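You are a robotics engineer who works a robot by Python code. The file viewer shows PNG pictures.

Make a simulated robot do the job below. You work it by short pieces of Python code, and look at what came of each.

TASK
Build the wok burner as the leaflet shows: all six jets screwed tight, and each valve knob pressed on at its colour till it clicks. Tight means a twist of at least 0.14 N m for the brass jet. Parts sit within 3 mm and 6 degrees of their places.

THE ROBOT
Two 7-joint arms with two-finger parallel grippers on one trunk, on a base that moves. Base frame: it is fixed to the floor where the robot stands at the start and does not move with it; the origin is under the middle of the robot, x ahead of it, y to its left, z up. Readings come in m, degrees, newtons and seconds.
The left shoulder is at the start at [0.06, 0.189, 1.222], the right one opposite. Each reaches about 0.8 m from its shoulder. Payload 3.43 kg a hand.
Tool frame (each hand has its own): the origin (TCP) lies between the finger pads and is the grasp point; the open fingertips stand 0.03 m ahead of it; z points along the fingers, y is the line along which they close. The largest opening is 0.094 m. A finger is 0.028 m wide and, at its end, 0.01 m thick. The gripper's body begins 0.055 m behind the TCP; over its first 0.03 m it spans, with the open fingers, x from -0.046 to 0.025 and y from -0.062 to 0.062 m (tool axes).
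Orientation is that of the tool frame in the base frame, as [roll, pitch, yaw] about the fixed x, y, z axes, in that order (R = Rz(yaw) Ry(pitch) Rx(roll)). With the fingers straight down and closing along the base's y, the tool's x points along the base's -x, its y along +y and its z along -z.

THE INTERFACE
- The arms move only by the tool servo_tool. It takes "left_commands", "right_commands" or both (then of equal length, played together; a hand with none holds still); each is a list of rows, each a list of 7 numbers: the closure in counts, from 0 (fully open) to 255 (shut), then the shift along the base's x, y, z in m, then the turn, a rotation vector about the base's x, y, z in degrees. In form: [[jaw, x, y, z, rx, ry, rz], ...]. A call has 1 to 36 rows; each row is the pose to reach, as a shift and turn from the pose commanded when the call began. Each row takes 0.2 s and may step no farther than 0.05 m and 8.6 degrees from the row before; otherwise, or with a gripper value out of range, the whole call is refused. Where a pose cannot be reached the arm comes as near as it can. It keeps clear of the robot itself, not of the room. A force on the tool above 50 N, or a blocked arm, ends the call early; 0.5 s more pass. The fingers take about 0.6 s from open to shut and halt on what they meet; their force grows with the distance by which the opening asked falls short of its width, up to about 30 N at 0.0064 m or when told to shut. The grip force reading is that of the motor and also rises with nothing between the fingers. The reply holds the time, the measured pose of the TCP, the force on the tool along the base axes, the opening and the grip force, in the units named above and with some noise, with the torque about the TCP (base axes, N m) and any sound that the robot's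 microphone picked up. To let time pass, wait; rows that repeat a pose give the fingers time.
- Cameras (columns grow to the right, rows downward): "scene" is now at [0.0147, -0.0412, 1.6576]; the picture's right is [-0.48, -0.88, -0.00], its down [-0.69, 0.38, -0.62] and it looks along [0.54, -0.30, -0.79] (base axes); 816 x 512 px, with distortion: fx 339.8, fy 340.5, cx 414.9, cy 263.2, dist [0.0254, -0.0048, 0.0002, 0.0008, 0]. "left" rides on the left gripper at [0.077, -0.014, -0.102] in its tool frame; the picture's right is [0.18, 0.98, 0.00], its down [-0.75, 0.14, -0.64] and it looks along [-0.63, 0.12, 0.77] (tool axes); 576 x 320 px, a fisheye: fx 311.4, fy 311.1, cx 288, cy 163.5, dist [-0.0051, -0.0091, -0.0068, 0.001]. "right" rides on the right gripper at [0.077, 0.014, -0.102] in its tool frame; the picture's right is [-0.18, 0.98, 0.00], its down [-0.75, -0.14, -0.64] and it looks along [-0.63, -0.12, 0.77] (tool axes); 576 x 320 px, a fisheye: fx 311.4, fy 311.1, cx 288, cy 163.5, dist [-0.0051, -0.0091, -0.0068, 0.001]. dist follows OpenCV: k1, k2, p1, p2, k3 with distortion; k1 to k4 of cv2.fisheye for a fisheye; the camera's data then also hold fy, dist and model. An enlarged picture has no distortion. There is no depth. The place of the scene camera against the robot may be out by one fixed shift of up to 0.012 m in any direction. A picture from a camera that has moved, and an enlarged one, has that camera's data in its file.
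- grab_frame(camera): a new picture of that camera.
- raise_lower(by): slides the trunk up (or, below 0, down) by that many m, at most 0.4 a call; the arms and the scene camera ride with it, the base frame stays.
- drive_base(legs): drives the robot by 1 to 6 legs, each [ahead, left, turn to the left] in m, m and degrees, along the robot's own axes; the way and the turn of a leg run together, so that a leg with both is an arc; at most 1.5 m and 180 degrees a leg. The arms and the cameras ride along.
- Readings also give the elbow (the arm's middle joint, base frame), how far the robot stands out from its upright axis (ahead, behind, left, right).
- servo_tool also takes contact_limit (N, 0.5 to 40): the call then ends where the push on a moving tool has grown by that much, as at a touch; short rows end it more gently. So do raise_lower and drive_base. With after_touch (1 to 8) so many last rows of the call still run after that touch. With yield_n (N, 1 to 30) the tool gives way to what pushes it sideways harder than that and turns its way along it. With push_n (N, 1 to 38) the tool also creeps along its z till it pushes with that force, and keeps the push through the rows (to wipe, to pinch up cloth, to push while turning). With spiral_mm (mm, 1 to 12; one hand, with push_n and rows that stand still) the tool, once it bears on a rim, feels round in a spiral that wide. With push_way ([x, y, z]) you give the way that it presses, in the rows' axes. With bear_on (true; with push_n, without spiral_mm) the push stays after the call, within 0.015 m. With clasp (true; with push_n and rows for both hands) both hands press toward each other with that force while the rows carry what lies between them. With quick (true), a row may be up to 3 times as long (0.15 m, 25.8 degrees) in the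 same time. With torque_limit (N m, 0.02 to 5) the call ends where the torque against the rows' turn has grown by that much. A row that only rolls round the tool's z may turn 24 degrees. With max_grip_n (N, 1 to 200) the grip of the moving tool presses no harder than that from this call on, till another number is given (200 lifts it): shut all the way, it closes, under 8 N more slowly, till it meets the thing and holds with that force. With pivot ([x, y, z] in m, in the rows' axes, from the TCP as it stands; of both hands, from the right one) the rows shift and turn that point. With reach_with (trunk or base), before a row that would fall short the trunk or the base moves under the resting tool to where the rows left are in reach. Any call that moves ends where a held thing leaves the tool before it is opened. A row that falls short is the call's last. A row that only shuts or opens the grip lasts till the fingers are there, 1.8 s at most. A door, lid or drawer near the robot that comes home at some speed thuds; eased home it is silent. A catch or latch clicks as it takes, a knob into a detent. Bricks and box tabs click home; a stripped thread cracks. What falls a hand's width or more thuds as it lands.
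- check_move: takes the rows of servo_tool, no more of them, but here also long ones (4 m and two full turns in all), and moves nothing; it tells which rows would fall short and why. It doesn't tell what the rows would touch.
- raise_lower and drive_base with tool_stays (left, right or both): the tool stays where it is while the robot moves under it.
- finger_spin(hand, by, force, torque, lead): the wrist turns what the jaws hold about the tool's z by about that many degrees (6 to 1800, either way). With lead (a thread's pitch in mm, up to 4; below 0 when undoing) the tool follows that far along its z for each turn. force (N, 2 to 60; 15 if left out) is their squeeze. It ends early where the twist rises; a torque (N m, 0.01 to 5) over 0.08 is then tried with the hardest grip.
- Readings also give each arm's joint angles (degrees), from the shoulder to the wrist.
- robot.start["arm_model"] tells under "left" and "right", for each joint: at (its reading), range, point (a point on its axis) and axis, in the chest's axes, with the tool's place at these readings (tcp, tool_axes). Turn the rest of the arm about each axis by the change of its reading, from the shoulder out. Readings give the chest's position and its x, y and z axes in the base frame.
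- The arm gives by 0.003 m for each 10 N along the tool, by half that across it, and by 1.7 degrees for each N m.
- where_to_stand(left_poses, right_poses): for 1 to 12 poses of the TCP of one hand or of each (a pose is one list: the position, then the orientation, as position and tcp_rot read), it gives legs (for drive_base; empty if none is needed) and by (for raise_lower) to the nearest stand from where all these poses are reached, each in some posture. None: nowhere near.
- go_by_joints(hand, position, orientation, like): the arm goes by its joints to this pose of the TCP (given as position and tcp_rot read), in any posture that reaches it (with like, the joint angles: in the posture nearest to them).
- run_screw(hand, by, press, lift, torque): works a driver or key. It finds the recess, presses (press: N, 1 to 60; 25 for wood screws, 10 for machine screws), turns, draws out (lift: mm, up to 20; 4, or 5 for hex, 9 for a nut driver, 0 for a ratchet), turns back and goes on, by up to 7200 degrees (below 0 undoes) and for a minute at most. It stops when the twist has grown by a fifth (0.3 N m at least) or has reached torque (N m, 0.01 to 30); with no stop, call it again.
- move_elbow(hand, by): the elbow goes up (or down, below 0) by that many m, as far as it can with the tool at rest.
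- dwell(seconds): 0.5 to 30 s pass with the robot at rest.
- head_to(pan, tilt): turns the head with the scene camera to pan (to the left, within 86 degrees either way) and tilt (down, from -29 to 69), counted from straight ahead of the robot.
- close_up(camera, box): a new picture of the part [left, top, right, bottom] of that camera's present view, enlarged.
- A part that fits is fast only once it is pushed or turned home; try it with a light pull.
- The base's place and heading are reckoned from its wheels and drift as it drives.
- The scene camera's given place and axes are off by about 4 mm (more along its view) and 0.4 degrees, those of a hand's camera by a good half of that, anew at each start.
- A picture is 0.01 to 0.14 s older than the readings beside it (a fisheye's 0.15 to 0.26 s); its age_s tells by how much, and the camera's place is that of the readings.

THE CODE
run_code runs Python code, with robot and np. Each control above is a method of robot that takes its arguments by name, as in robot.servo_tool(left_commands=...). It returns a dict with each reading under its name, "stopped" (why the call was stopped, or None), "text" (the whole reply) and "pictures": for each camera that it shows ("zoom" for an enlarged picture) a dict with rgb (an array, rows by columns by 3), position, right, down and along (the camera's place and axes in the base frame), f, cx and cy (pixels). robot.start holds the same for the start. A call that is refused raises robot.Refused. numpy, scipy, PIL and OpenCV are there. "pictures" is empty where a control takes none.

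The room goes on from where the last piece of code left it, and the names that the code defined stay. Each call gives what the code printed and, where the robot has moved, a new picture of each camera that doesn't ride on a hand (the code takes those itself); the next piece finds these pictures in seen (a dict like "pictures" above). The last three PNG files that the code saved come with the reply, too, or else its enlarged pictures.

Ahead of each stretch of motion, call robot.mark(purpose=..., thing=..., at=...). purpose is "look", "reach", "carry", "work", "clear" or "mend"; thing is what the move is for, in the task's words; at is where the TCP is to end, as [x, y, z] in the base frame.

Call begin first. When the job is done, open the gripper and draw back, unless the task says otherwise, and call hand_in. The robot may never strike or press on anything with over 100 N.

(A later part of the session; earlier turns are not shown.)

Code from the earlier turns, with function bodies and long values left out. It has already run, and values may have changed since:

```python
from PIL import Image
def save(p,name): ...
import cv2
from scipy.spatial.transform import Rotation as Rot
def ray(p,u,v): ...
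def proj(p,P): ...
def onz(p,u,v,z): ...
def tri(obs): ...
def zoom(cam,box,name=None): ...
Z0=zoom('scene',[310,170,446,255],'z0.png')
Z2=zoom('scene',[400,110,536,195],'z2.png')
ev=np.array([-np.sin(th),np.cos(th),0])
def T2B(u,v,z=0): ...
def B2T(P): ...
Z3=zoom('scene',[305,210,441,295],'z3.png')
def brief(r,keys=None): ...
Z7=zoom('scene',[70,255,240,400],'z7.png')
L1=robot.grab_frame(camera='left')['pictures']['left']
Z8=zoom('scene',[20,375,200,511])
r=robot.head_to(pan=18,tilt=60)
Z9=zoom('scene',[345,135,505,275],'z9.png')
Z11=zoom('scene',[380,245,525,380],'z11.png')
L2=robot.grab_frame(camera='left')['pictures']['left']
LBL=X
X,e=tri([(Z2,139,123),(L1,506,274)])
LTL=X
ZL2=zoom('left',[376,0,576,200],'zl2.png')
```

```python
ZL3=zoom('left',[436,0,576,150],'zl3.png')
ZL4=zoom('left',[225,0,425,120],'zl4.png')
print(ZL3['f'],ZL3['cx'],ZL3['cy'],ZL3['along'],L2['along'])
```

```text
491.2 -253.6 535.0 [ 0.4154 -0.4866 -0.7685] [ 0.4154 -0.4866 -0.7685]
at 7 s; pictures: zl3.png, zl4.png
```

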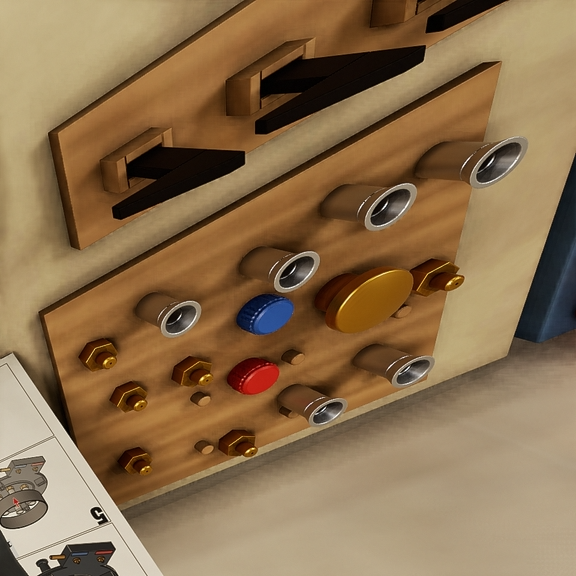

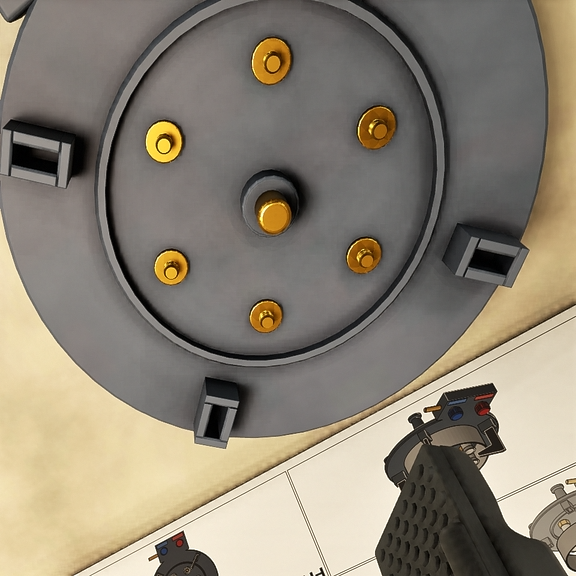

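```python
J={}
obs={'A':[(Z0,610,253),(Z8,434,160),(ZL2,183,302),(ZL3,108,360)],
'B':[(Z0,557,187),(Z8,326,157),(ZL2,208,339),(ZL3,139,404)],
'C':[(Z0,536,95),(Z8,221,106),(ZL2,212,394),(ZL3,143,468)],
'D':[(Z0,465,195),(Z8,236,250),(ZL2,263,317),(ZL3,204,378)],
'E':[(Z0,377,80),(ZL2,302,378),(ZL3,248,450)],
'F':[(Z0,161,217),(ZL2,474,237),(ZL3,456,281)]}
for k,o in obs.items():
    X,e=tri(o); J[k]=X; print(k,X,B2T(X),np.array(e))
obs={'t1':[(Z0,532,270),(Z8,373,249),(ZL2,243,267),(ZL3,181,317)],
't2':[(Z0,389,278),(ZL2,343,228),(ZL3,297,271)],
't3':[(Z0,293,312),(ZL2,420,174),(ZL3,390,206)],
't4':[(Z0,184,318),(ZL2,511,137),(ZL3,499,162)],
't5':[(Z0,300,102),(ZL2,368,347),(ZL3,327,412)],
't6':[(Z0,201,124),(ZL2,438,311),(ZL3,413,372)],
'red':[(Z0,379,179),(ZL2,308,318),(ZL3,258,378)],
'blue':[(Z0,379,250),(ZL2,319,265),(ZL3,270,315)],
'cap':[(Z0,270,223),(ZL2,406,253),(ZL3,371,301)],
'board_fr':[(Z0,687,354),(Z8,594,153),(ZL2,126,262),(ZL3,40,312)],
'supp1_heel':[(Z3,592,111),(Z8,470,314),(ZL2,297,128),(ZL3,244,152)],
}
PP={}
for k,o in obs.items():
    X,e=tri(o); PP[k]=X; print(k,X,B2T(X),np.array(e))
st_px=[((383,283),(273,62)),((464,245),(164,144)),((465,161),(171,271)),((389,118),(267,322)),((310,151),(367,260)),((305,233),(380,130)),((388,183),(275,216))]
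for a,b in st_px:
    X,e=tri([(Z11,*a),(ZL4,*b)]); print(X,B2T(X),np.array(e))
```

```text
A [ 0.7694 -0.4423  0.851 ] [ 0.4499 -0.3469  0.851 ] [0.0027 0.001  0.002  0.0015]
B [ 0.8358 -0.4425  0.8493] [ 0.5136 -0.3286  0.8493] [0.0023 0.0005 0.002  0.0008]
C [ 0.9187 -0.4707  0.8468] [ 0.6011 -0.3323  0.8468] [0.0027 0.0009 0.0016 0.0021]
D [ 0.8553 -0.392   0.8496] [ 0.5182 -0.2746  0.8496] [0.0022 0.0013 0.0022 0.0012]
E [ 0.9762 -0.3901  0.8487] [ 0.6337 -0.2389  0.8487] [0.0029 0.0012 0.0018]
F [ 0.9195 -0.2285  0.8523] [ 0.5339 -0.0996  0.8523] [0.0023 0.0012 0.0012]
t1 [ 0.7656 -0.3909  0.8666] [ 0.4318 -0.2987  0.8666] [0.0012 0.0002 0.001  0.0006]
t2 [ 0.7972 -0.3181  0.8677] [ 0.4417 -0.22    0.8677] [0.0009 0.0002 0.0009]
t3 [ 0.7987 -0.2615  0.8669] [ 0.4272 -0.1653  0.8669] [0.0011 0.0003 0.0009]
t4 [ 0.8223 -0.2076  0.8677] [ 0.4348 -0.1069  0.8677] [0.0009 0.0004 0.0006]
t5 [ 0.9623 -0.3345  0.8664] [ 0.6047 -0.1894  0.8664] [0.0004 0.0005 0.0008]
t6 [ 0.9711 -0.2749  0.8664] [ 0.5965 -0.1297  0.8664] [0.0007 0.0014 0.0007]
red [ 0.9014 -0.3567  0.8418] [ 0.5525 -0.2278  0.8418] [0.0018 0.0011 0.0008]
blue [ 0.8438 -0.3312  0.8426] [ 0.4901 -0.2195  0.8426] [0.0024 0.0011 0.0013]
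cap [ 0.8791 -0.2801  0.8588] [ 0.5096 -0.1605  0.8588] [0.0013 0.0005 0.0013]
board_fr [ 0.7018 -0.4563  0.8208] [ 0.3889 -0.3794  0.8208] [0.0047 0.0024 0.0015 0.0014]
supp1_heel [ 0.6447 -0.3506  0.9305] [ 0.3045 -0.294   0.9305] [0.0035 0.0027 0.0029 0.0028]
[ 0.4727 -0.5326  0.8822] [ 0.1905 -0.5169  0.8822] [0.0006 0.0006]
[ 0.4567 -0.5893  0.8803] [ 0.191  -0.5759  0.8803] [0.0007 0.0007]
[ 0.4968 -0.6318  0.8822] [ 0.2414 -0.6054  0.8822] [0.0005 0.0005]
[ 0.5551 -0.6192  0.8779] [ 0.2938 -0.5769  0.8779] [0.0004 0.0004]
[ 0.5708 -0.5614  0.8819] [ 0.2926 -0.517   0.8819] [0.0002 0.0002]
[ 0.5296 -0.5188  0.8837] [ 0.2411 -0.4877  0.8837] [0.0005 0.0005]
[ 0.5139 -0.5752  0.9026] [ 0.2419 -0.5462  0.9026] [0.0004 0.0004]
at 7 s; pictures: none, as the robot has not moved
```

```python
from PIL import ImageDraw
def crop(p,c,h=40,s=8,ov=None,grid=True):
    c=np.round(np.array(c)).astype(int)
    im=Image.fromarray(p['rgb']).crop((c[0]-h,c[1]-h,c[0]+h,c[1]+h)).resize((2*h*s,2*h*s),Image.BICUBIC)
    d=ImageDraw.Draw(im)
    f=lambda q:((q[0]-(c[0]-h)+0.5)*s,(q[1]-(c[1]-h)+0.5)*s)
    if grid:
        st=10 if h<=50 else 20 if h<=120 else 50
        for x in range((c[0]-h)//st*st+st,c[0]+h,st):
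            X=f((x,0))[0]; d.line([(X,0),(X,6)],fill=(0,255,0)); d.text((X-8,6),str(x),fill=(0,255,0))
        for y in range((c[1]-h)//st*st+st,c[1]+h,st):
            Y=f((0,y))[1]; d.line([(0,Y),(6,Y)],fill=(0,255,0)); d.text((7,Y-5),str(y),fill=(0,255,0))
    for L in (ov or []):
        q=[f(a) for a in proj(p,L)]
        if len(q)==1: d.ellipse([q[0][0]-2,q[0][1]-2,q[0][0]+2,q[0][1]+2],fill=(0,255,255))
        else: d.line(q,fill=(0,255,255),width=1)
    return im
def mosaic(ims,n,name):
    w=max(i.size[0] for i in ims);h=max(i.size[1] for i in ims)
    M=Image.new('RGB',(w*n,h*((len(ims)+n-1)//n)))
    for k,i in enumerate(ims): M.paste(i,((k%n)*w,(k//n)*h))
    M.save(name)
def rectify(p,c,z,half=0.025,n=400):
    # top view (x up, y left) of plane z about c
    g=(np.arange(n)-(n-1)/2)/n*2*half
    X=c[0]-g[:,None]+0*g[None,:]; Y=c[1]-g[None,:]+0*g[:,None]
    uv=proj(p,np.stack([X.ravel(),Y.ravel(),np.full(n*n,z)],1)).astype(np.float32)
    return cv2.remap(p['rgb'],uv[:,0].reshape(n,n),uv[:,1].reshape(n,n),cv2.INTER_CUBIC)
ims=[Image.fromarray(rectify(Z0,J[k],0.836,0.025,300)) for k in 'ABCDEF']+[Image.fromarray(rectify(ZL3,J[k],0.836,0.025,300)) for k in 'ABCDEF']
mosaic(ims,6,'m.png')
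mosaic([Image.fromarray(rectify(Z8,J[k],0.836,0.025,400)) for k in 'ABCD'],4,'m2.png')
```

```text
at 7 s; pictures: m.png, m2.png
```

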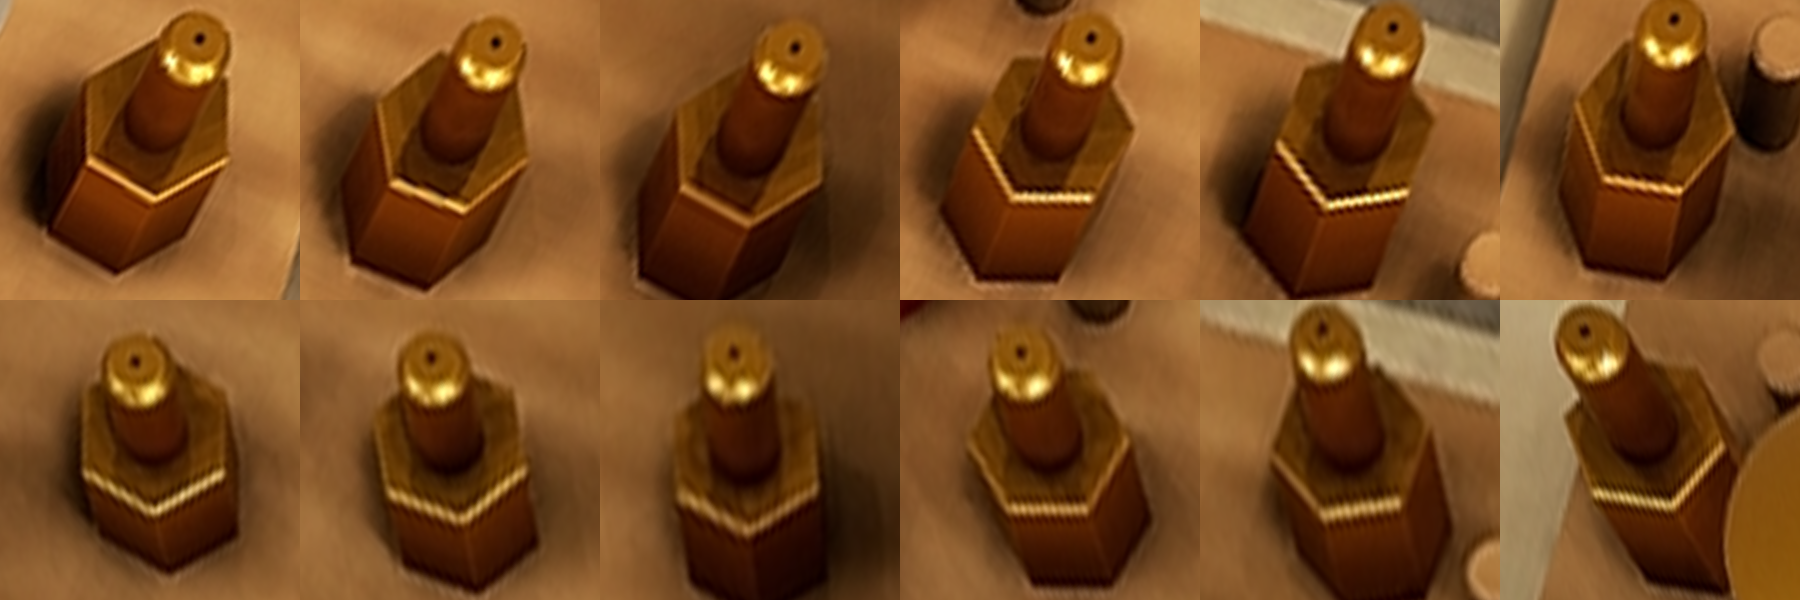

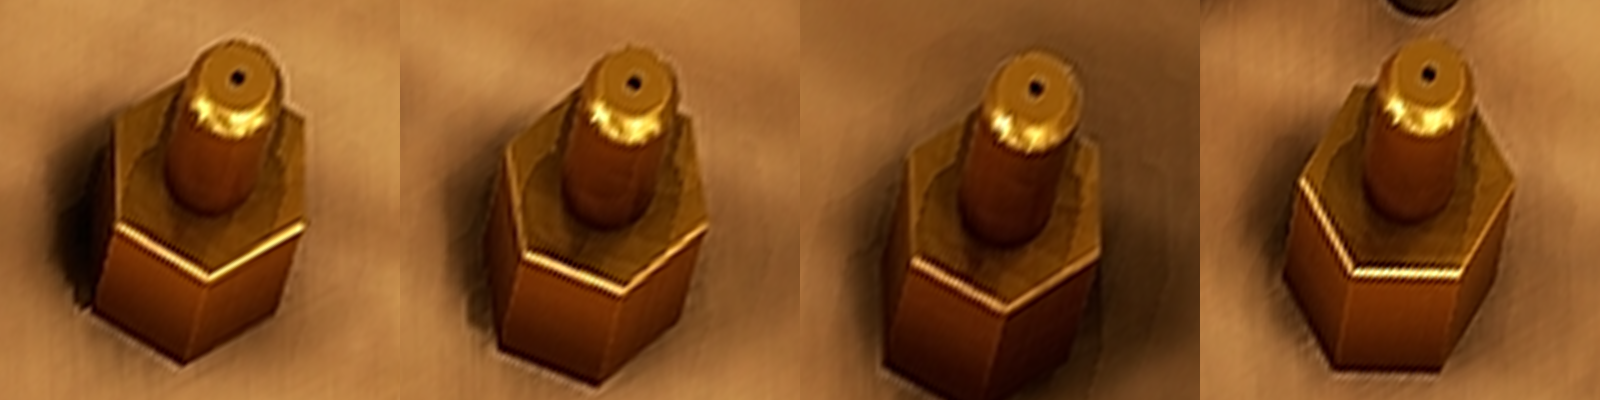

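```python
def Rm(rpy): return Rot.from_euler('xyz',rpy,degrees=True).as_matrix()
def boxlines(lo,hi):
    import itertools
    L=[]
    for a in range(3):
        o=[i for i in range(3) if i!=a]
        for s in itertools.product([0,1],repeat=2):
            p=np.zeros(3);q=np.zeros(3);p[a]=lo[a];q[a]=hi[a]
            for i,k in zip(o,s): p[i]=q[i]=(lo,hi)[k][i]
            L.append(np.array([p,q]))
    return L
def circ(c,r,n=36): 
    t=np.linspace(0,2*np.pi,n+1); return np.array(c)+np.stack([r*np.cos(t),r*np.sin(t),0*t],1)
def overlay(p,lines,name=None,col=(0,255,255),s=1):
    im=Image.fromarray(p['rgb'])
    if s!=1: im=im.resize((im.size[0]*s,im.size[1]*s),Image.BICUBIC)
    d=ImageDraw.Draw(im)
    for L in lines:
        q=[tuple((a+0.5)*s-0.5) for a in proj(p,L)]
        if len(q)==1: d.ellipse([q[0][0]-2,q[0][1]-2,q[0][0]+2,q[0][1]+2],fill=col)
        else: d.line(q,fill=col,width=1)
    if name: im.save(name)
    return im
def griplines(pos,rpy,w,side=-1):
    L=boxlines([-0.046,-0.062,-0.085],[0.025,0.062,-0.055])+boxlines([-0.014,w/2,-0.0],[0.014,w/2+0.01,0.03])+boxlines([-0.014,-w/2-0.01,0],[0.014,-w/2,0.03])+[circ([0,0,-0.135],0.045),np.array([[0.077,side*0.014,-0.102]])]
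    R=Rm(rpy); return [l@R.T+np.array(pos) for l in L]
Zg=zoom('scene',[440,150,560,270]); overlay(Zg,griplines(r['left_position'],r['left_tcp_rot'],0.094),'g1.png',s=2)
Zg2=zoom('scene',[605,230,795,380]); overlay(Zg2,griplines(r['right_position'],r['right_tcp_rot'],0.094,1),'g2.png',s=2)
```

```text
at 7 s; pictures: g1.png, g2.png
```

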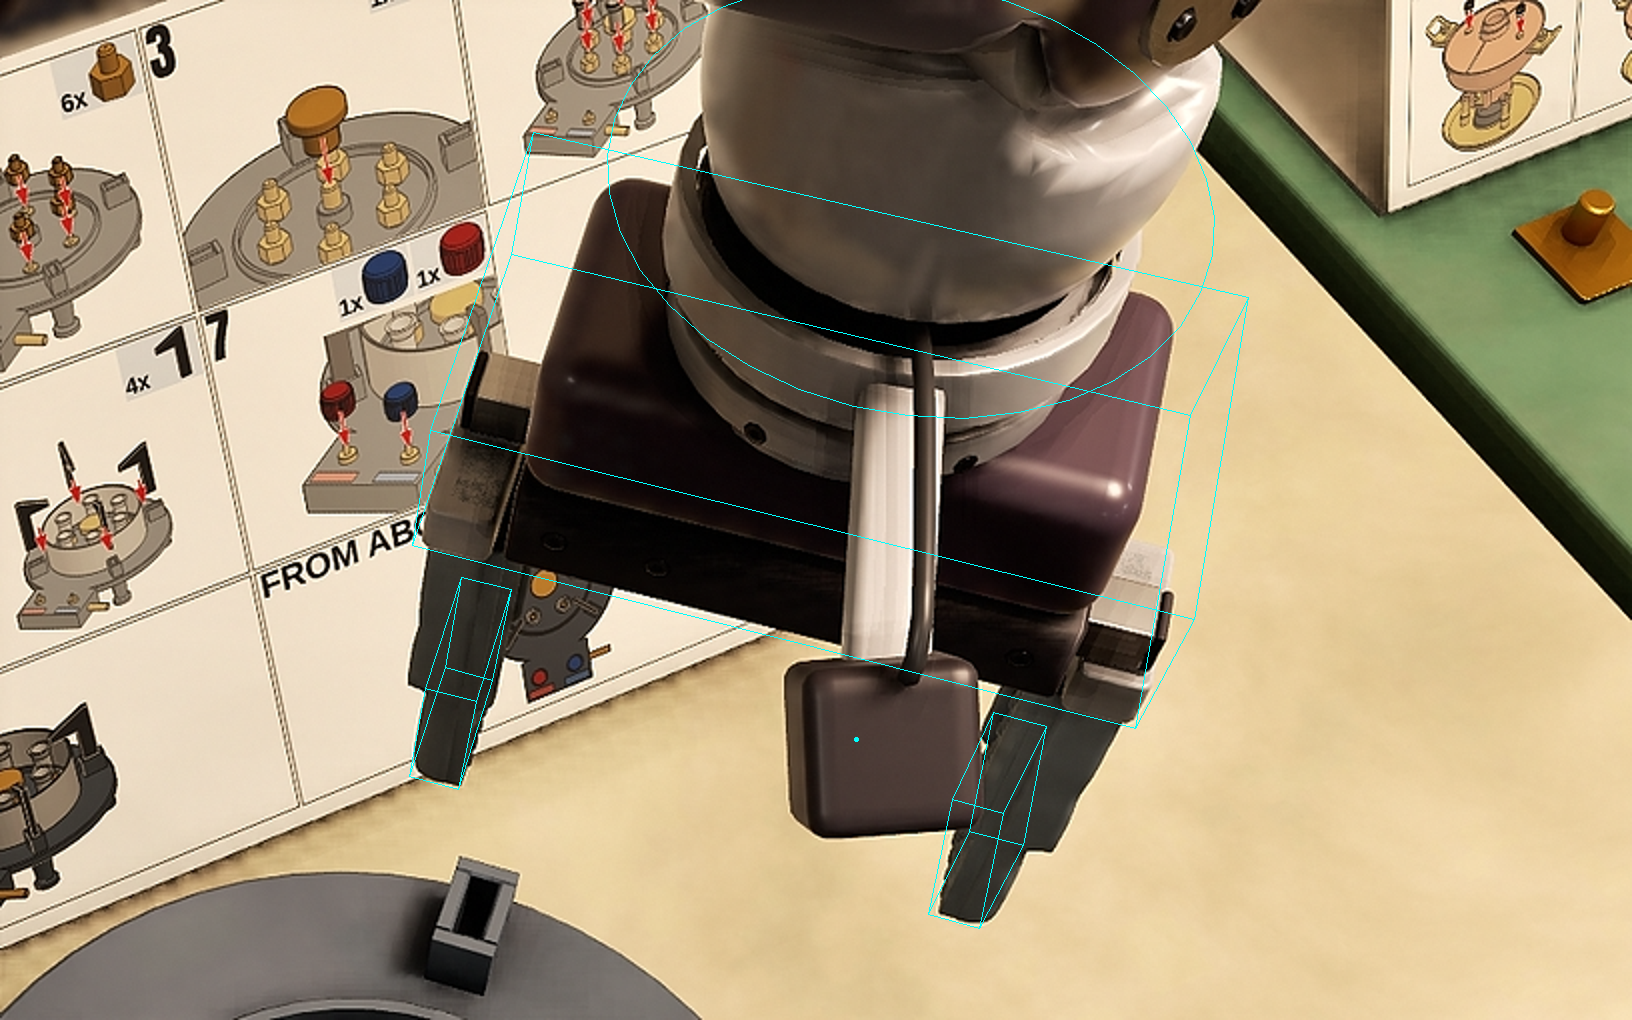

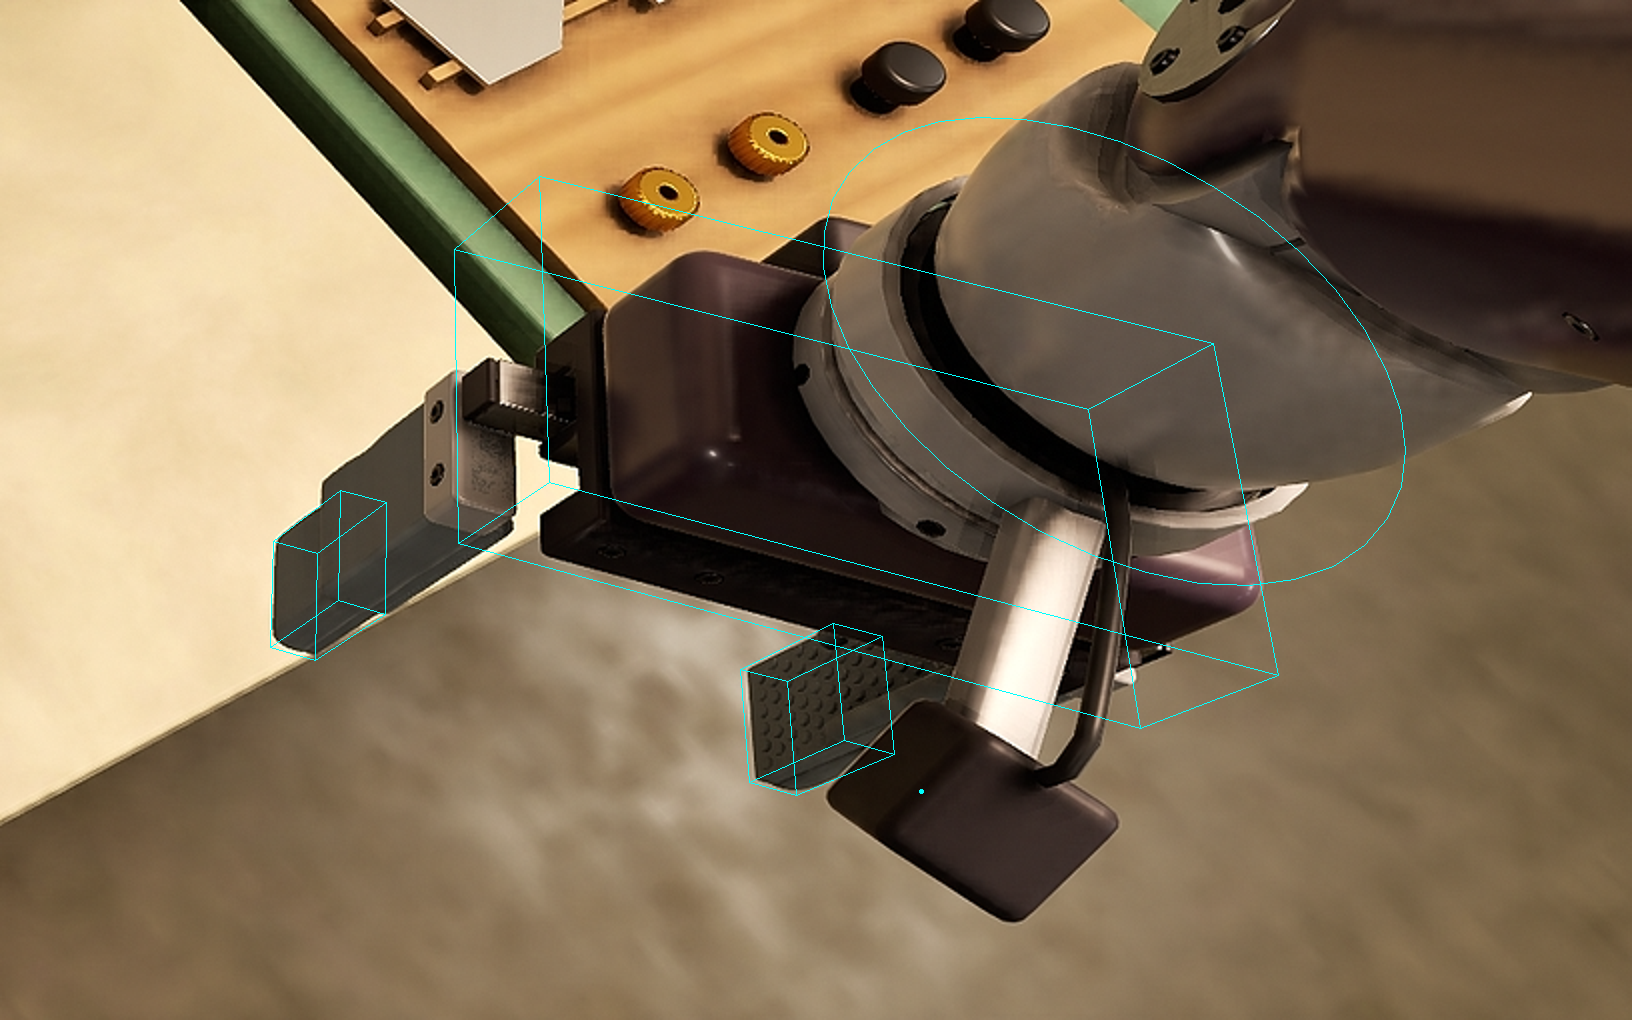

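```python
Za=zoom('left',[100,60,220,200]); Zb=zoom('left',[350,90,470,230])
gl=griplines(r['left_position'],r['left_tcp_rot'],0.0941)
mosaic([overlay(Za,gl[12:36],s=2),overlay(Zb,gl[12:36],s=2)],2,'f.png')
```

```text
at 7 s; pictures: none, as the robot has not moved
```

View /workdir/runs/start0/f.png

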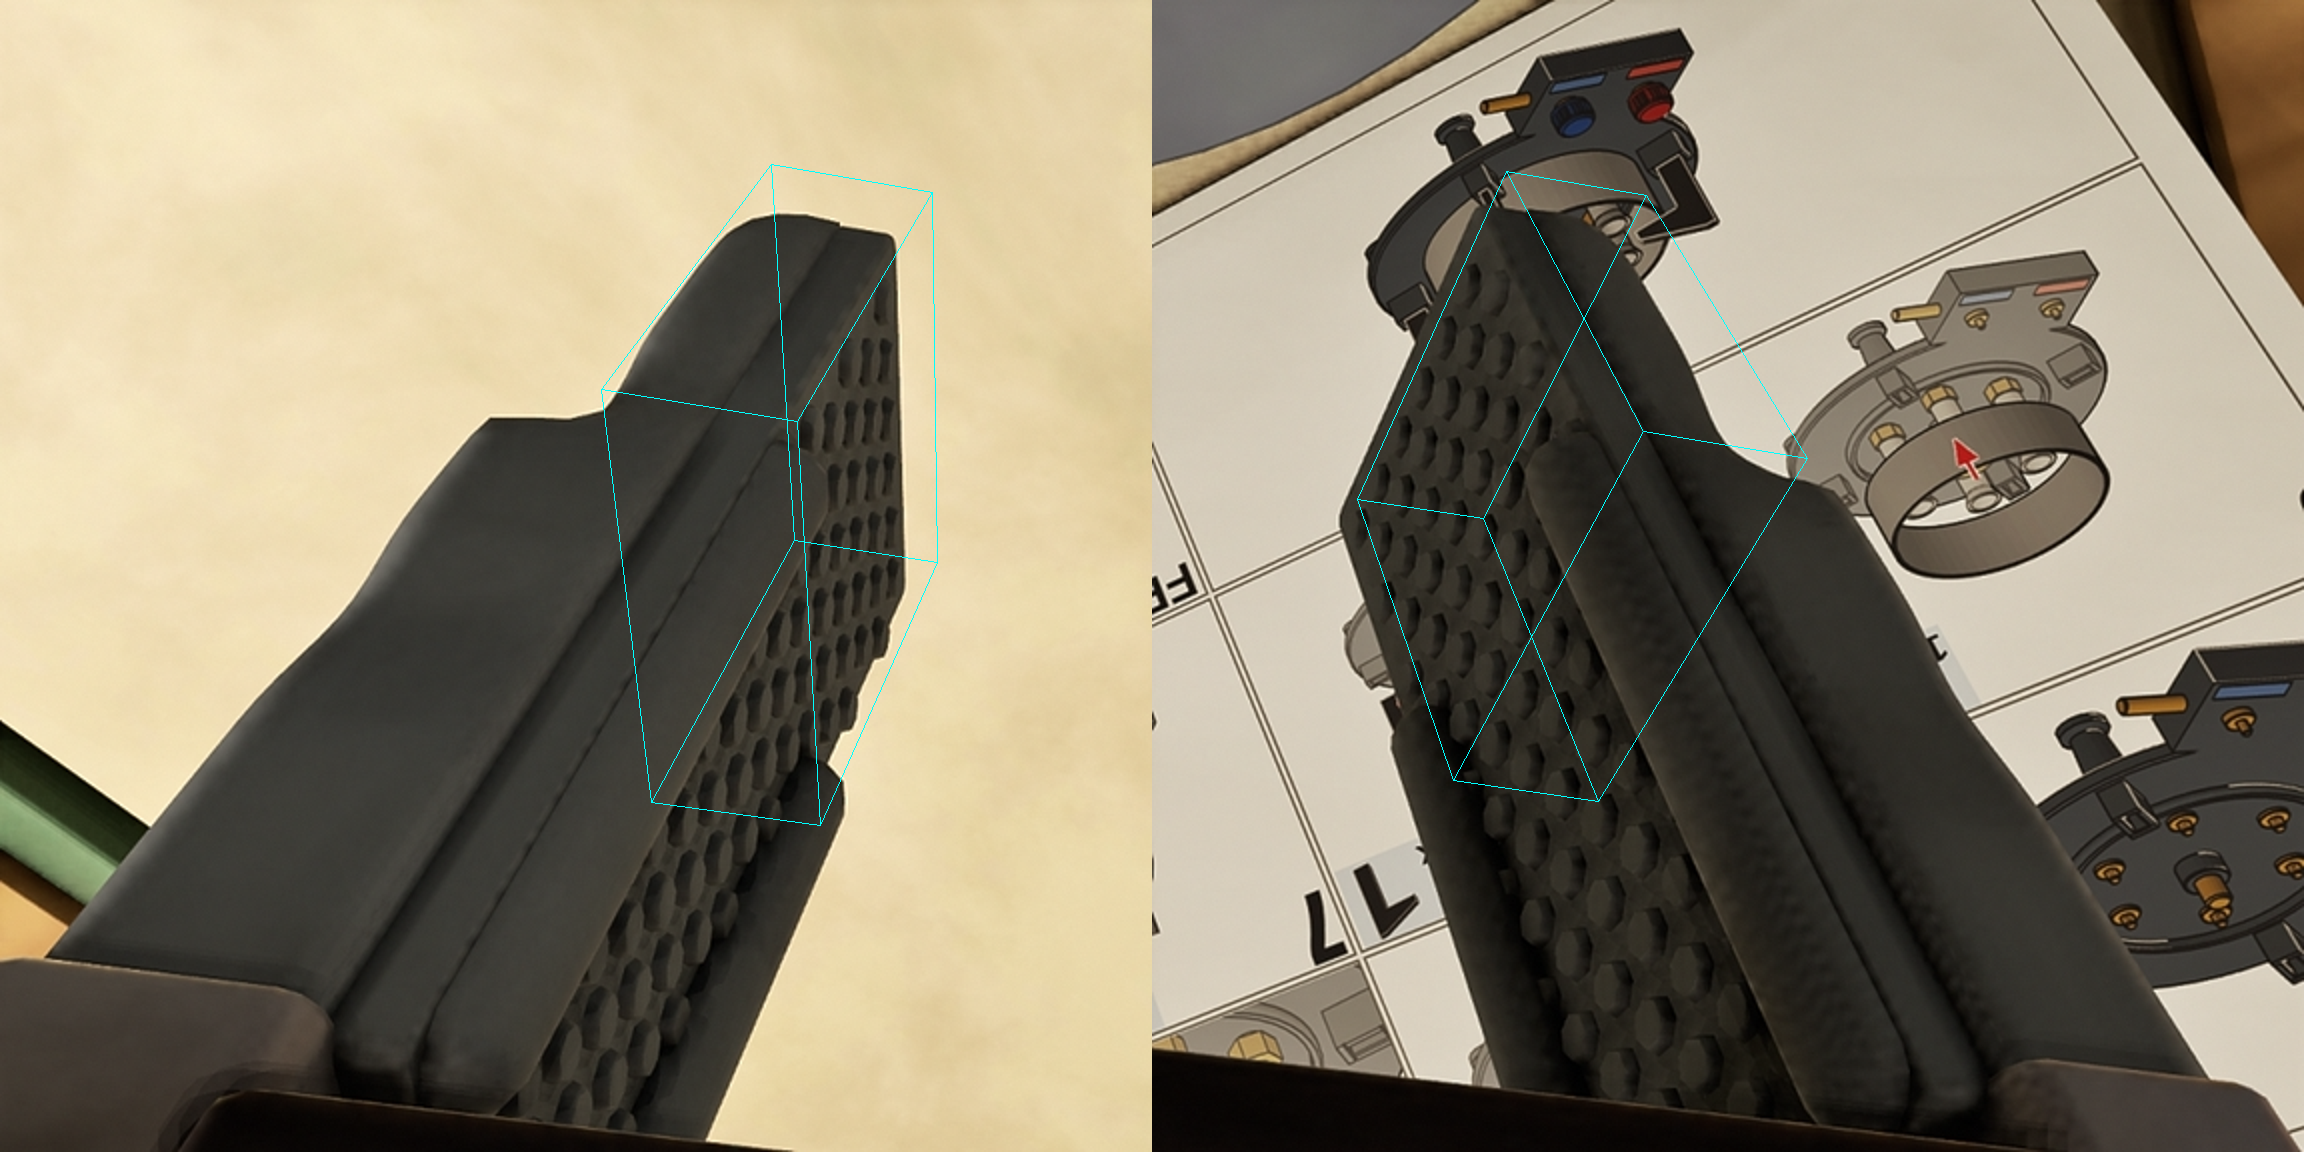

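```python
from scipy.optimize import least_squares
from scipy.interpolate import CubicSpline, PchipInterpolator
CAL={'left':np.zeros(6),'scene':np.zeros(6)}
def corr(p,c):
    Rc=np.stack([p['right'],p['down'],p['along']],1).astype(float)
    U,_,Vt=np.linalg.svd(Rc); Rc=U@Vt
    R2=Rc@Rot.from_rotvec(c[3:]).as_matrix()
    q=dict(p); q['position']=np.array(p['position'])+Rc@c[:3]; q['right'],q['down'],q['along']=R2[:,0],R2[:,1],R2[:,2]
    return q
pos0=np.array(r['left_position']);R0m=Rm(r['left_tcp_rot'])
fobs=[(Za,-1,1,(896/2,232/2)),(Za,-1,-1,(906/2,592/2)),(Zb,1,1,((1488-1152)/2,203/2)),(Zb,1,-1,((1340-1152)/2,515/2))]
def fres(c,hw,d,zt):
    e=[]
    for p,sy,sx,uv in fobs:
        P=pos0+R0m@np.array([sx*hw,sy*(0.04705+d),zt]); e+=list((proj(corr(p,c),P)[0]-uv)/2.0)
    return e
s=least_squares(lambda x:np.r_[fres(x[:6],x[6],x[7],x[8]),x[:3]/0.002,x[3:6]/0.003,(x[6]-0.0135)/0.001,(x[7]-0.0005)/0.0005,(x[8]-0.0297)/0.0005],np.r_[np.zeros(6),0.0135,0.0005,0.03],x_scale=0.001)
print(s.x*1000,s.fun); CAL['left']=s.x[:6]
# ---------- motion helpers
class St: pass
H=St(); H.p=pos0.copy(); H.R=R0m.copy(); H.j=0.0; H.last=r
def jaw(w): return float(np.clip((1-w/0.094)*255,0,255))
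def Rd(yaw): return Rm([180,0,yaw])
def yawof(R): return np.degrees(np.arctan2(R[1,0],R[0,0]))
def plan(wps,v=0.22,wmax=40.0,nmin=2,start=None):
    # wps: list of (pos,R,jaw); smooth path from the commanded pose, eased at both ends
    p0,Rs,j0=start or (H.p,H.R,H.j)
    P=np.array([p0]+[w[0] for w in wps],float)
    rv=np.array([np.zeros(3)]+[Rot.from_matrix(w[1]@Rs.T).as_rotvec(degrees=True) for w in wps])
    Jw=np.array([j0]+[w[2] for w in wps],float)
    seg=np.maximum(np.maximum(np.linalg.norm(np.diff(P,axis=0),axis=1)/v,np.linalg.norm(np.diff(rv,axis=0),axis=1)/wmax),1e-3)
    t=np.r_[0,np.cumsum(seg)]
    f=PchipInterpolator(t,np.c_[Jw,P-p0,rv])
    n=max(nmin,int(np.ceil(t[-1]/0.2*1.15))+1)
    while True:
        k=np.arange(1,n+1); a=min(3.0,n/2)
        vel=np.minimum(1,np.minimum((k-0.3)/a,(n-k+0.7)/a)); s=np.cumsum(vel)/vel.sum()*t[-1]
        rows=f(s); full=np.vstack([f(0),rows])
        dp=np.linalg.norm(np.diff(full[:,1:4],axis=0),axis=1).max()
        Rr=Rot.from_rotvec(full[:,4:],degrees=True); dr=np.degrees((Rr[1:]*Rr[:-1].inv()).magnitude()).max()
        if dp<=min(0.049,v*0.2*1.1) and dr<=8.5: break
        n+=1
    rows[:,0]=np.clip(rows[:,0],0,255)
    return rows
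def show(r):
    print('t',r['time_s'],'stopped:',r['stopped'],'| pos',r['left_position'],'rot',r['left_tcp_rot'],'F',r['left_ft_force'],'T',r['left_wrist_torque'],'w',r['left_grip_width'],'gf',r['left_gripper_force'])
    known=('time_s','left_','right_','trunk travel','robot x','stands out','chest','head pan')
    for l in r['text'].split('\n'):
        if l and not l.startswith(known): print('   >',l)
def sync(r):
    H.p=np.array(r['left_position'],float); H.R=Rm(r['left_tcp_rot']); H.last=r
def run(rows,**kw):
    rows=np.array(rows,float)
    r=robot.servo_tool(left_commands=[[round(float(x),5) for x in row] for row in rows],**kw)
    H.last=r; H.j=float(rows[-1][0])
    if r['stopped'] or 'push_n' in kw or 'yield_n' in kw: sync(r)
    else:
        H.p=H.p+rows[-1][1:4]; H.R=Rot.from_rotvec(rows[-1][4:],degrees=True).as_matrix()@H.R
    show(r); return r
def go(wps,v=0.22,**kw): return run(plan(wps,v),**kw)
def chk(wps,v=0.22):
    rows=plan(wps,v); print(len(rows),robot.check_move(left_commands=rows.tolist())['text'])
chk([([0.72,-0.46,1.01],Rd(120),jaw(0.06)),([0.7694,-0.4423,0.905],Rd(120),jaw(0.038))])
print(plan([([0.72,-0.46,1.01],Rd(120),jaw(0.06)),([0.7694,-0.4423,0.905],Rd(120),jaw(0.038))]))
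```

```text
[ 1.5749 -1.7869 -0.2795 -0.1253  0.2539  3.9657 13.6524  0.4879 29.6414] [ 0.2018 -0.4344  0.0469 -1.0245 -0.7556  0.1027  0.6749  1.3315  0.7874 -0.8935 -0.1398 -0.0418  0.0846  1.3219  0.1524 -0.0242 -0.1172]
13 every row is in reach
[[  1.0466   0.0102   0.0056  -0.0029  -0.0116  -0.0007   0.0052]
 [  4.2131   0.0343   0.0189  -0.0108  -0.039   -0.0023   0.0175]
 [ 10.9365   0.0706   0.0386  -0.0259  -0.0797  -0.0047   0.0358]
 [ 20.5846   0.1083   0.0588  -0.046   -0.1202  -0.0071   0.0539]
 [ 32.2023   0.1432   0.077   -0.069   -0.155   -0.0092   0.0696]
 [ 45.4555   0.1753   0.0932  -0.0945  -0.1835  -0.0109   0.0824]
 [ 60.0102   0.2047   0.1074  -0.1221  -0.2049  -0.0121   0.0919]
 [ 75.5324   0.2314   0.1195  -0.1512  -0.2183  -0.0129   0.098 ]
 [ 91.6882   0.2555   0.1295  -0.1816  -0.2232  -0.0132   0.1002]
 [110.9085   0.2767   0.1377  -0.2164  -0.2232  -0.0132   0.1002]
 [131.9502   0.2931   0.1436  -0.2531  -0.2232  -0.0132   0.1002]
 [146.0601   0.3022   0.1465  -0.2775  -0.2232  -0.0132   0.1002]
 [151.9149   0.3057   0.1475  -0.2876  -0.2232  -0.0132   0.1002]]
at 7 s; pictures: scene
```

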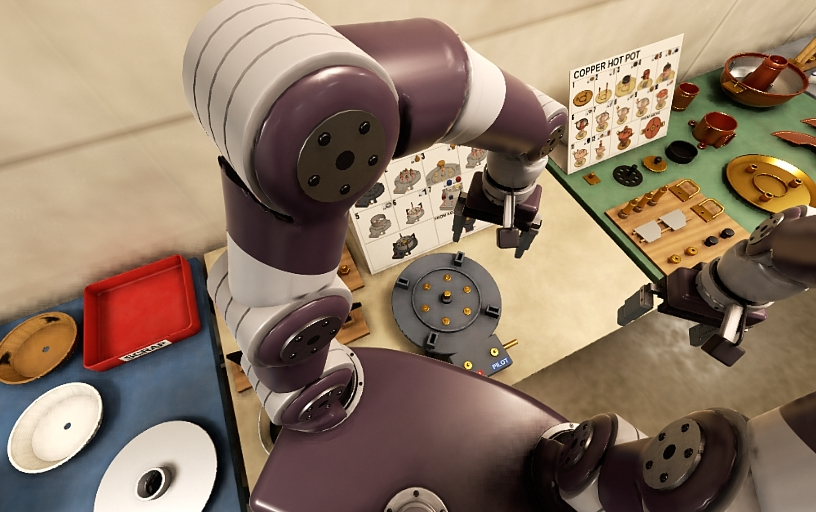

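```python
def cyl(c,r,z0,z1):
    t=np.linspace(0,2*np.pi,max(12,int(r*2*np.pi/0.003)),endpoint=False)
    zs=np.linspace(z0,z1,max(2,int((z1-z0)/0.004)+1))
    return np.array([[c[0]+r*np.cos(a),c[1]+r*np.sin(a),z] for a in t for z in zs]+[[c[0],c[1],z1]])
def jetpts(c,z0=0.82): return np.vstack([cyl(c,0.0138,z0,z0+0.016),cyl(c,0.0055,z0,z0+0.031)])
def tubepts(c,z0=0.82): return np.vstack([cyl(c,0.0115,z0,z0+0.047),cyl(c,0.0155,z0+0.043,z0+0.047)])
OB={}
OB['leaflet']=np.array([LBL+(LTL-LBL)*a-ev*b for a in np.linspace(0,1,70) for b in np.linspace(0,0.42,70)]+[LTL+(T2B(0.613,-0.411,0.81)-LTL)*a for a in np.linspace(0,1,60)])
for k in J: OB['jet'+k]=jetpts(J[k])
for k in ['t1','t2','t3','t4','t5','t6']: OB[k]=tubepts(PP[k])
OB['cap']=np.vstack([cyl(PP['cap'],0.026,0.848,0.86),cyl(PP['cap'],0.015,0.82,0.85)])
OB['red']=cyl(PP['red'],0.016,0.82,0.843); OB['blue']=cyl(PP['blue'],0.016,0.82,0.843)
for i,uv in enumerate([(592,111),(432,137),(267,163),(99,189)]):
    h=B2T(onz(Z3,*uv,0.9305)); print(h)
    OB['sup%d'%(i+1)]=np.array([T2B(h[0]+du,h[1]-dv,z) for du in(-0.005,0.005) for dv in np.linspace(0,0.06,15) for z in np.linspace(0.82 if dv<0.025 else 0.90,0.931,12)])
OB['ring']=cyl(T2B(0.147,-0.146),0.085,0.81,0.875)
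def gboxes(w):
    h=w/2
    return {'f+':([-0.014,h,0],[0.014,h+0.01,0.03]),'f-':([-0.014,-h-0.01,0],[0.014,-h,0.03]),
     'F+':([-0.014,h,-0.056],[0.014,h+0.016,0.001]),'F-':([-0.014,-h-0.016,-0.056],[0.014,-h,0.001]),
     'body':([-0.026,-max(0.05,h+0.016),-0.105],[0.026,max(0.05,h+0.016),-0.055]),'motor':([-0.046,-0.03,-0.11],[0,0.03,-0.055]),
     'wrist':([-0.042,-0.042,-0.25],[0.042,0.042,-0.1]),'cam':([0.06,-0.038,-0.135],[0.108,0.006,-0.085])}
def clear(p,R,w,skip=(),n=3):
    out=[]
    for k,P in OB.items():
        if k in skip: continue
        X=(P-np.array(p))@R; best=(9,'')
        for nm,(lo,hi) in gboxes(w).items():
            d=np.linalg.norm(np.maximum(0,np.maximum(np.array(lo)-X,X-np.array(hi))),axis=1).min()
            if d<best[0]: best=(d,nm)
        out.append((round(best[0]*1000,1),k,best[1]))
    return sorted(out)[:n]
def clearpath(rows,skip=(),start=None,n=3):
    p0,R0_,j0=start or (H.p,H.R,H.j)
    full=np.vstack([[j0,0,0,0,0,0,0],rows]); best={}
    for i in range(len(full)-1):
        for a in (0.33,0.66,1):
            q=full[i]*(1-a)+full[i+1]*a
            for d,k,nm in clear(p0+q[1:4],Rot.from_rotvec(q[4:],degrees=True).as_matrix()@R0_,0.094*(1-q[0]/255),skip,n=6):
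                if k not in best or d<best[k][0]: best[k]=(float(d),k,nm,i)
    return sorted(best.values())[:n]
NRM={'A':30.5,'B':37,'C':31,'D':0,'E':10,'F':53}
for k in J:
    for yaw in (NRM[k]+30)%60+np.array([0,60,120,180,240]):
        print(k,yaw,clear([J[k][0],J[k][1],0.853],Rd(yaw),0.036,skip=('jet'+k,),n=2))
wps=[([0.73,-0.455,1.01],Rd(120.5),jaw(0.06)),([0.7694,-0.4423,0.905],Rd(120.5),jaw(0.038))]
cp=clearpath(plan(wps)); print(cp)
if cp[0][0]>8:
    robot.mark(purpose='reach',thing='first jet',at=[0.7694,-0.4423,0.853])
    r=go(wps)
    La=robot.grab_frame(camera='left')['pictures']['left']; save(La,'la.png')
```

```text
[ 0.3083 -0.2921  0.9305]
[ 0.3077 -0.2124  0.9305]
[ 0.3077 -0.1321  0.9305]
[ 0.3081 -0.0521  0.9305]
A 0.5 [(np.float64(1.9), 't1', 'F-'), (np.float64(16.4), 'leaflet', 'body')]
A 60.5 [(np.float64(11.7), 'leaflet', 'motor'), (np.float64(13.4), 't1', 'F-')]
A 120.5 [(np.float64(12.5), 'leaflet', 'motor'), (np.float64(16.7), 't1', 'F+')]
A 180.5 [(np.float64(1.9), 't1', 'F+'), (np.float64(16.4), 'leaflet', 'body')]
A 240.5 [(np.float64(13.3), 'leaflet', 'cam'), (np.float64(13.4), 't1', 'F+')]
B 7 [(np.float64(9.2), 'jetD', 'f-'), (np.float64(26.0), 'leaflet', 'wrist')]
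B 67 [(np.float64(21.4), 'jetA', 'f-'), (np.float64(29.6), 'jetD', 'f-')]
B 127 [(np.float64(9.4), 'jetD', 'f+'), (np.float64(21.9), 'leaflet', 'wrist')]
B 187 [(np.float64(9.2), 'jetD', 'f+'), (np.float64(25.8), 'leaflet', 'cam')]
B 247 [(np.float64(0.0), 'leaflet', 'cam'), (np.float64(21.4), 'jetA', 'f+')]
C 1 [(np.float64(22.3), 'leaflet', 'body'), (np.float64(52.7), 'jetE', 'F-')]
C 61 [(np.float64(31.3), 'leaflet', 'motor'), (np.float64(41.6), 'jetB', 'F-')]
C 121 [(np.float64(23.2), 'leaflet', 'body'), (np.float64(46.3), 'jetB', 'f-')]
C 181 [(np.float64(8.7), 'leaflet', 'cam'), (np.float64(52.7), 'jetE', 'F+')]
C 241 [(np.float64(0.0), 'leaflet', 'cam'), (np.float64(41.6), 'jetB', 'F+')]
D 30 [(np.float64(12.9), 'blue', 'F-'), (np.float64(15.1), 'jetB', 'f+')]
D 90 [(np.float64(11.9), 'red', 'f+'), (np.float64(22.8), 'jetB', 'f-')]
D 150 [(np.float64(10.4), 'red', 'F+'), (np.float64(11.8), 'jetB', 'f-')]
D 210 [(np.float64(12.9), 'blue', 'F+'), (np.float64(15.1), 'jetB', 'f-')]
D 270 [(np.float64(11.9), 'red', 'f-'), (np.float64(22.8), 'jetB', 'f+')]
E 40 [(np.float64(5.4), 't5', 'F-'), (np.float64(30.7), 'red', 'F-')]
E 100 [(np.float64(30.0), 't5', 'F-'), (np.float64(31.8), 'red', 'F-')]
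E 160 [(np.float64(7.1), 't5', 'F+'), (np.float64(51.5), 'jetC', 'F-')]
E 220 [(np.float64(5.4), 't5', 'F+'), (np.float64(30.7), 'red', 'F+')]
E 280 [(np.float64(30.0), 't5', 'F+'), (np.float64(31.8), 'red', 'F+')]
F 23 [(np.float64(17.4), 'cap', 'F+'), (np.float64(17.4), 't6', 'F+')]
F 83 [(np.float64(16.2), 'cap', 'F-'), (np.float64(19.0), 't6', 'F+')]
F 143 [(np.float64(5.6), 'cap', 'F-'), (np.float64(40.9), 't6', 'F-')]
F 203 [(np.float64(17.4), 'cap', 'F-'), (np.float64(17.4), 't6', 'F-')]
F 263 [(np.float64(16.2), 'cap', 'F+'), (np.float64(19.0), 't6', 'F-')]
[(18.5, 't1', 'f+', 13), (27.5, 'jetA', 'f+', 13), (31.0, 'leaflet', 'motor', 13)]
t 10.8 stopped: None | pos [0.7704, -0.4411, 0.9058] rot [-179.9, -0.2, 120.3] F [0.6, -0.4, -1.0] T [-0.01, 0.01, 0.0] w 0.0382 gf 0.1
   > left joints allow a turn about the tool's z of: [140.0, -200.0]
at 11 s; pictures: scene, la.png
```

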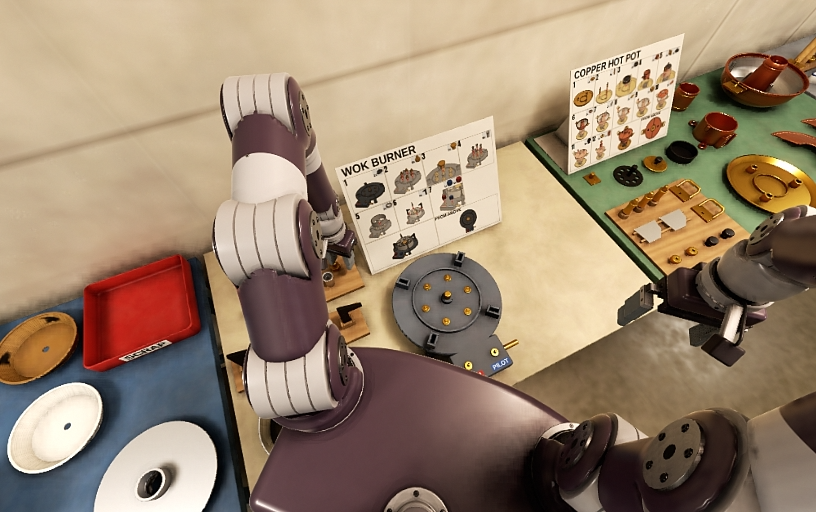

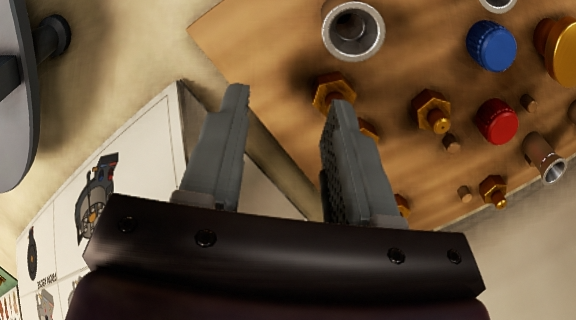

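```python
print({k:v for k,v in La.items() if k!='rgb'}); print(r['text'])
La2=robot.grab_frame(camera='left')['pictures']['left']
L=[np.array([J[k]]) for k in J]+[np.array([PP[k]]) for k in PP]+[np.array([LBL,LTL])]+griplines(r['left_position'],r['left_tcp_rot'],0.038)[12:36]
overlay(corr(La2,CAL['left']),L,'o.png',s=2)
Zlf=zoom('scene',[330,110,510,280],'leaf.png')
```

```text
{'position': array([ 0.7173, -0.384 ,  1.0094]), 'right': array([ 0.7558,  0.6548, -0.0006]), 'down': array([ 0.5034, -0.5805,  0.6401]), 'along': array([ 0.4187, -0.484 , -0.7683]), 'f': 311.4, 'cx': 288.0, 'cy': 163.5, 'fy': 311.1, 'dist': array([-0.0051, -0.0091, -0.0068,  0.001 ]), 'model': 'fisheye', 'age_s': 0.198}
time_s: 10.8
left_position: [0.7704, -0.4411, 0.9058]
left_tcp_rot: [-179.9, -0.2, 120.3]
left_ft_force: [0.6, -0.4, -1.0]
left_wrist_torque: [-0.01, 0.01, 0.0]
left_grip_width: 0.0382
left_gripper_force: 0.1
left_joint angles: [26.1, 44.2, 20.3, 105.6, 0.2, 10.1, -25.8]
left_elbow: [0.7015, -0.3981, 1.3702]
right_position: [0.1929, -0.6931, 1.1557]
right_tcp_rot: [-179.8, -0.1, 120.0]
right_ft_force: [0.0, -0.3, 0.1]
right_wrist_torque: [0.03, 0.0, 0.0]
right_grip_width: 0.094
right_gripper_force: 0.1
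right_joint angles: [21.0, -3.6, 12.0, 128.0, 0.0, 43.6, -21.0]
right_elbow: [0.1592, -0.4796, 1.5298]
left joints allow a turn about the tool's z of: [140.0, -200.0]
trunk travel left (down, up): [-0.794, 0.196]
robot x, y, heading: [0.287, -0.2899, -60.1]
stands out: [0.425, 0.256, 0.391, 0.343]
chest position: [0.2861, -0.2895, 1.2224]
chest axes: [[0.4988, -0.8667, -0.0012], [0.8667, 0.4988, -0.0003], [0.0009, -0.0008, 1.0]]
head pan, tilt: [18.0, 60.0]
at 11 s; pictures: o.png, leaf.png
```

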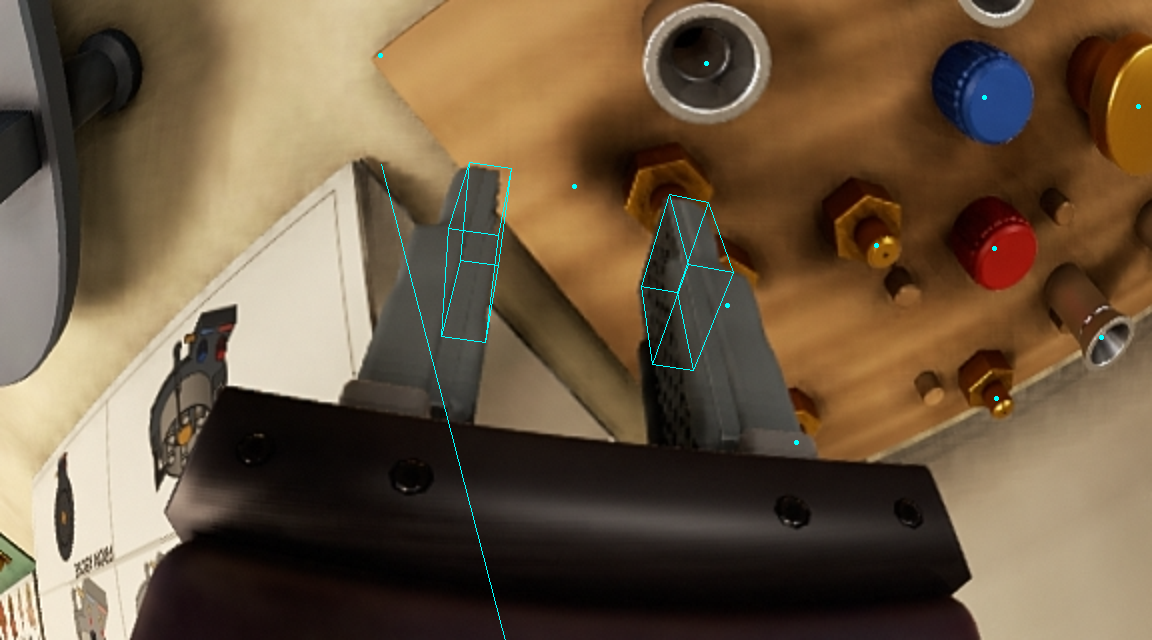

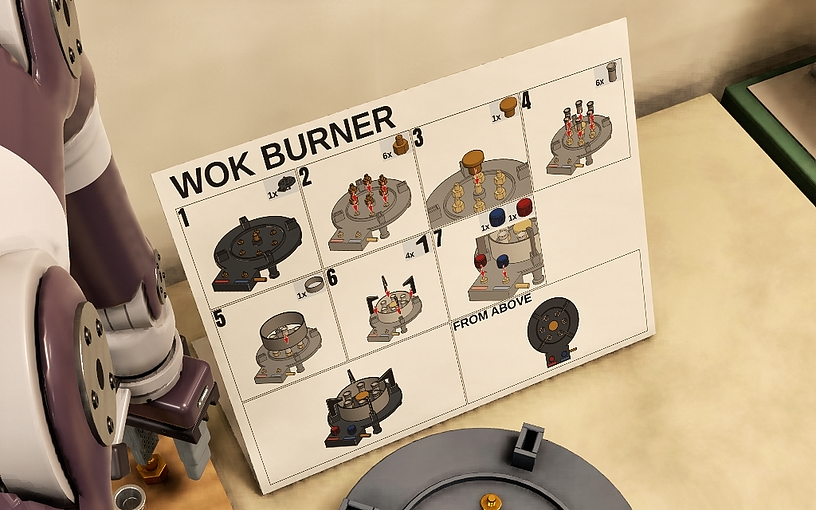

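```python
Zs=zoom('scene',[290,230,426,315]); overlay(Zs,[np.array([J['A']])],'zs.png')
Zl=zoom('left',[260,10,420,170],'zl.png')
```

```text
at 11 s; pictures: zs.png, zl.png
```

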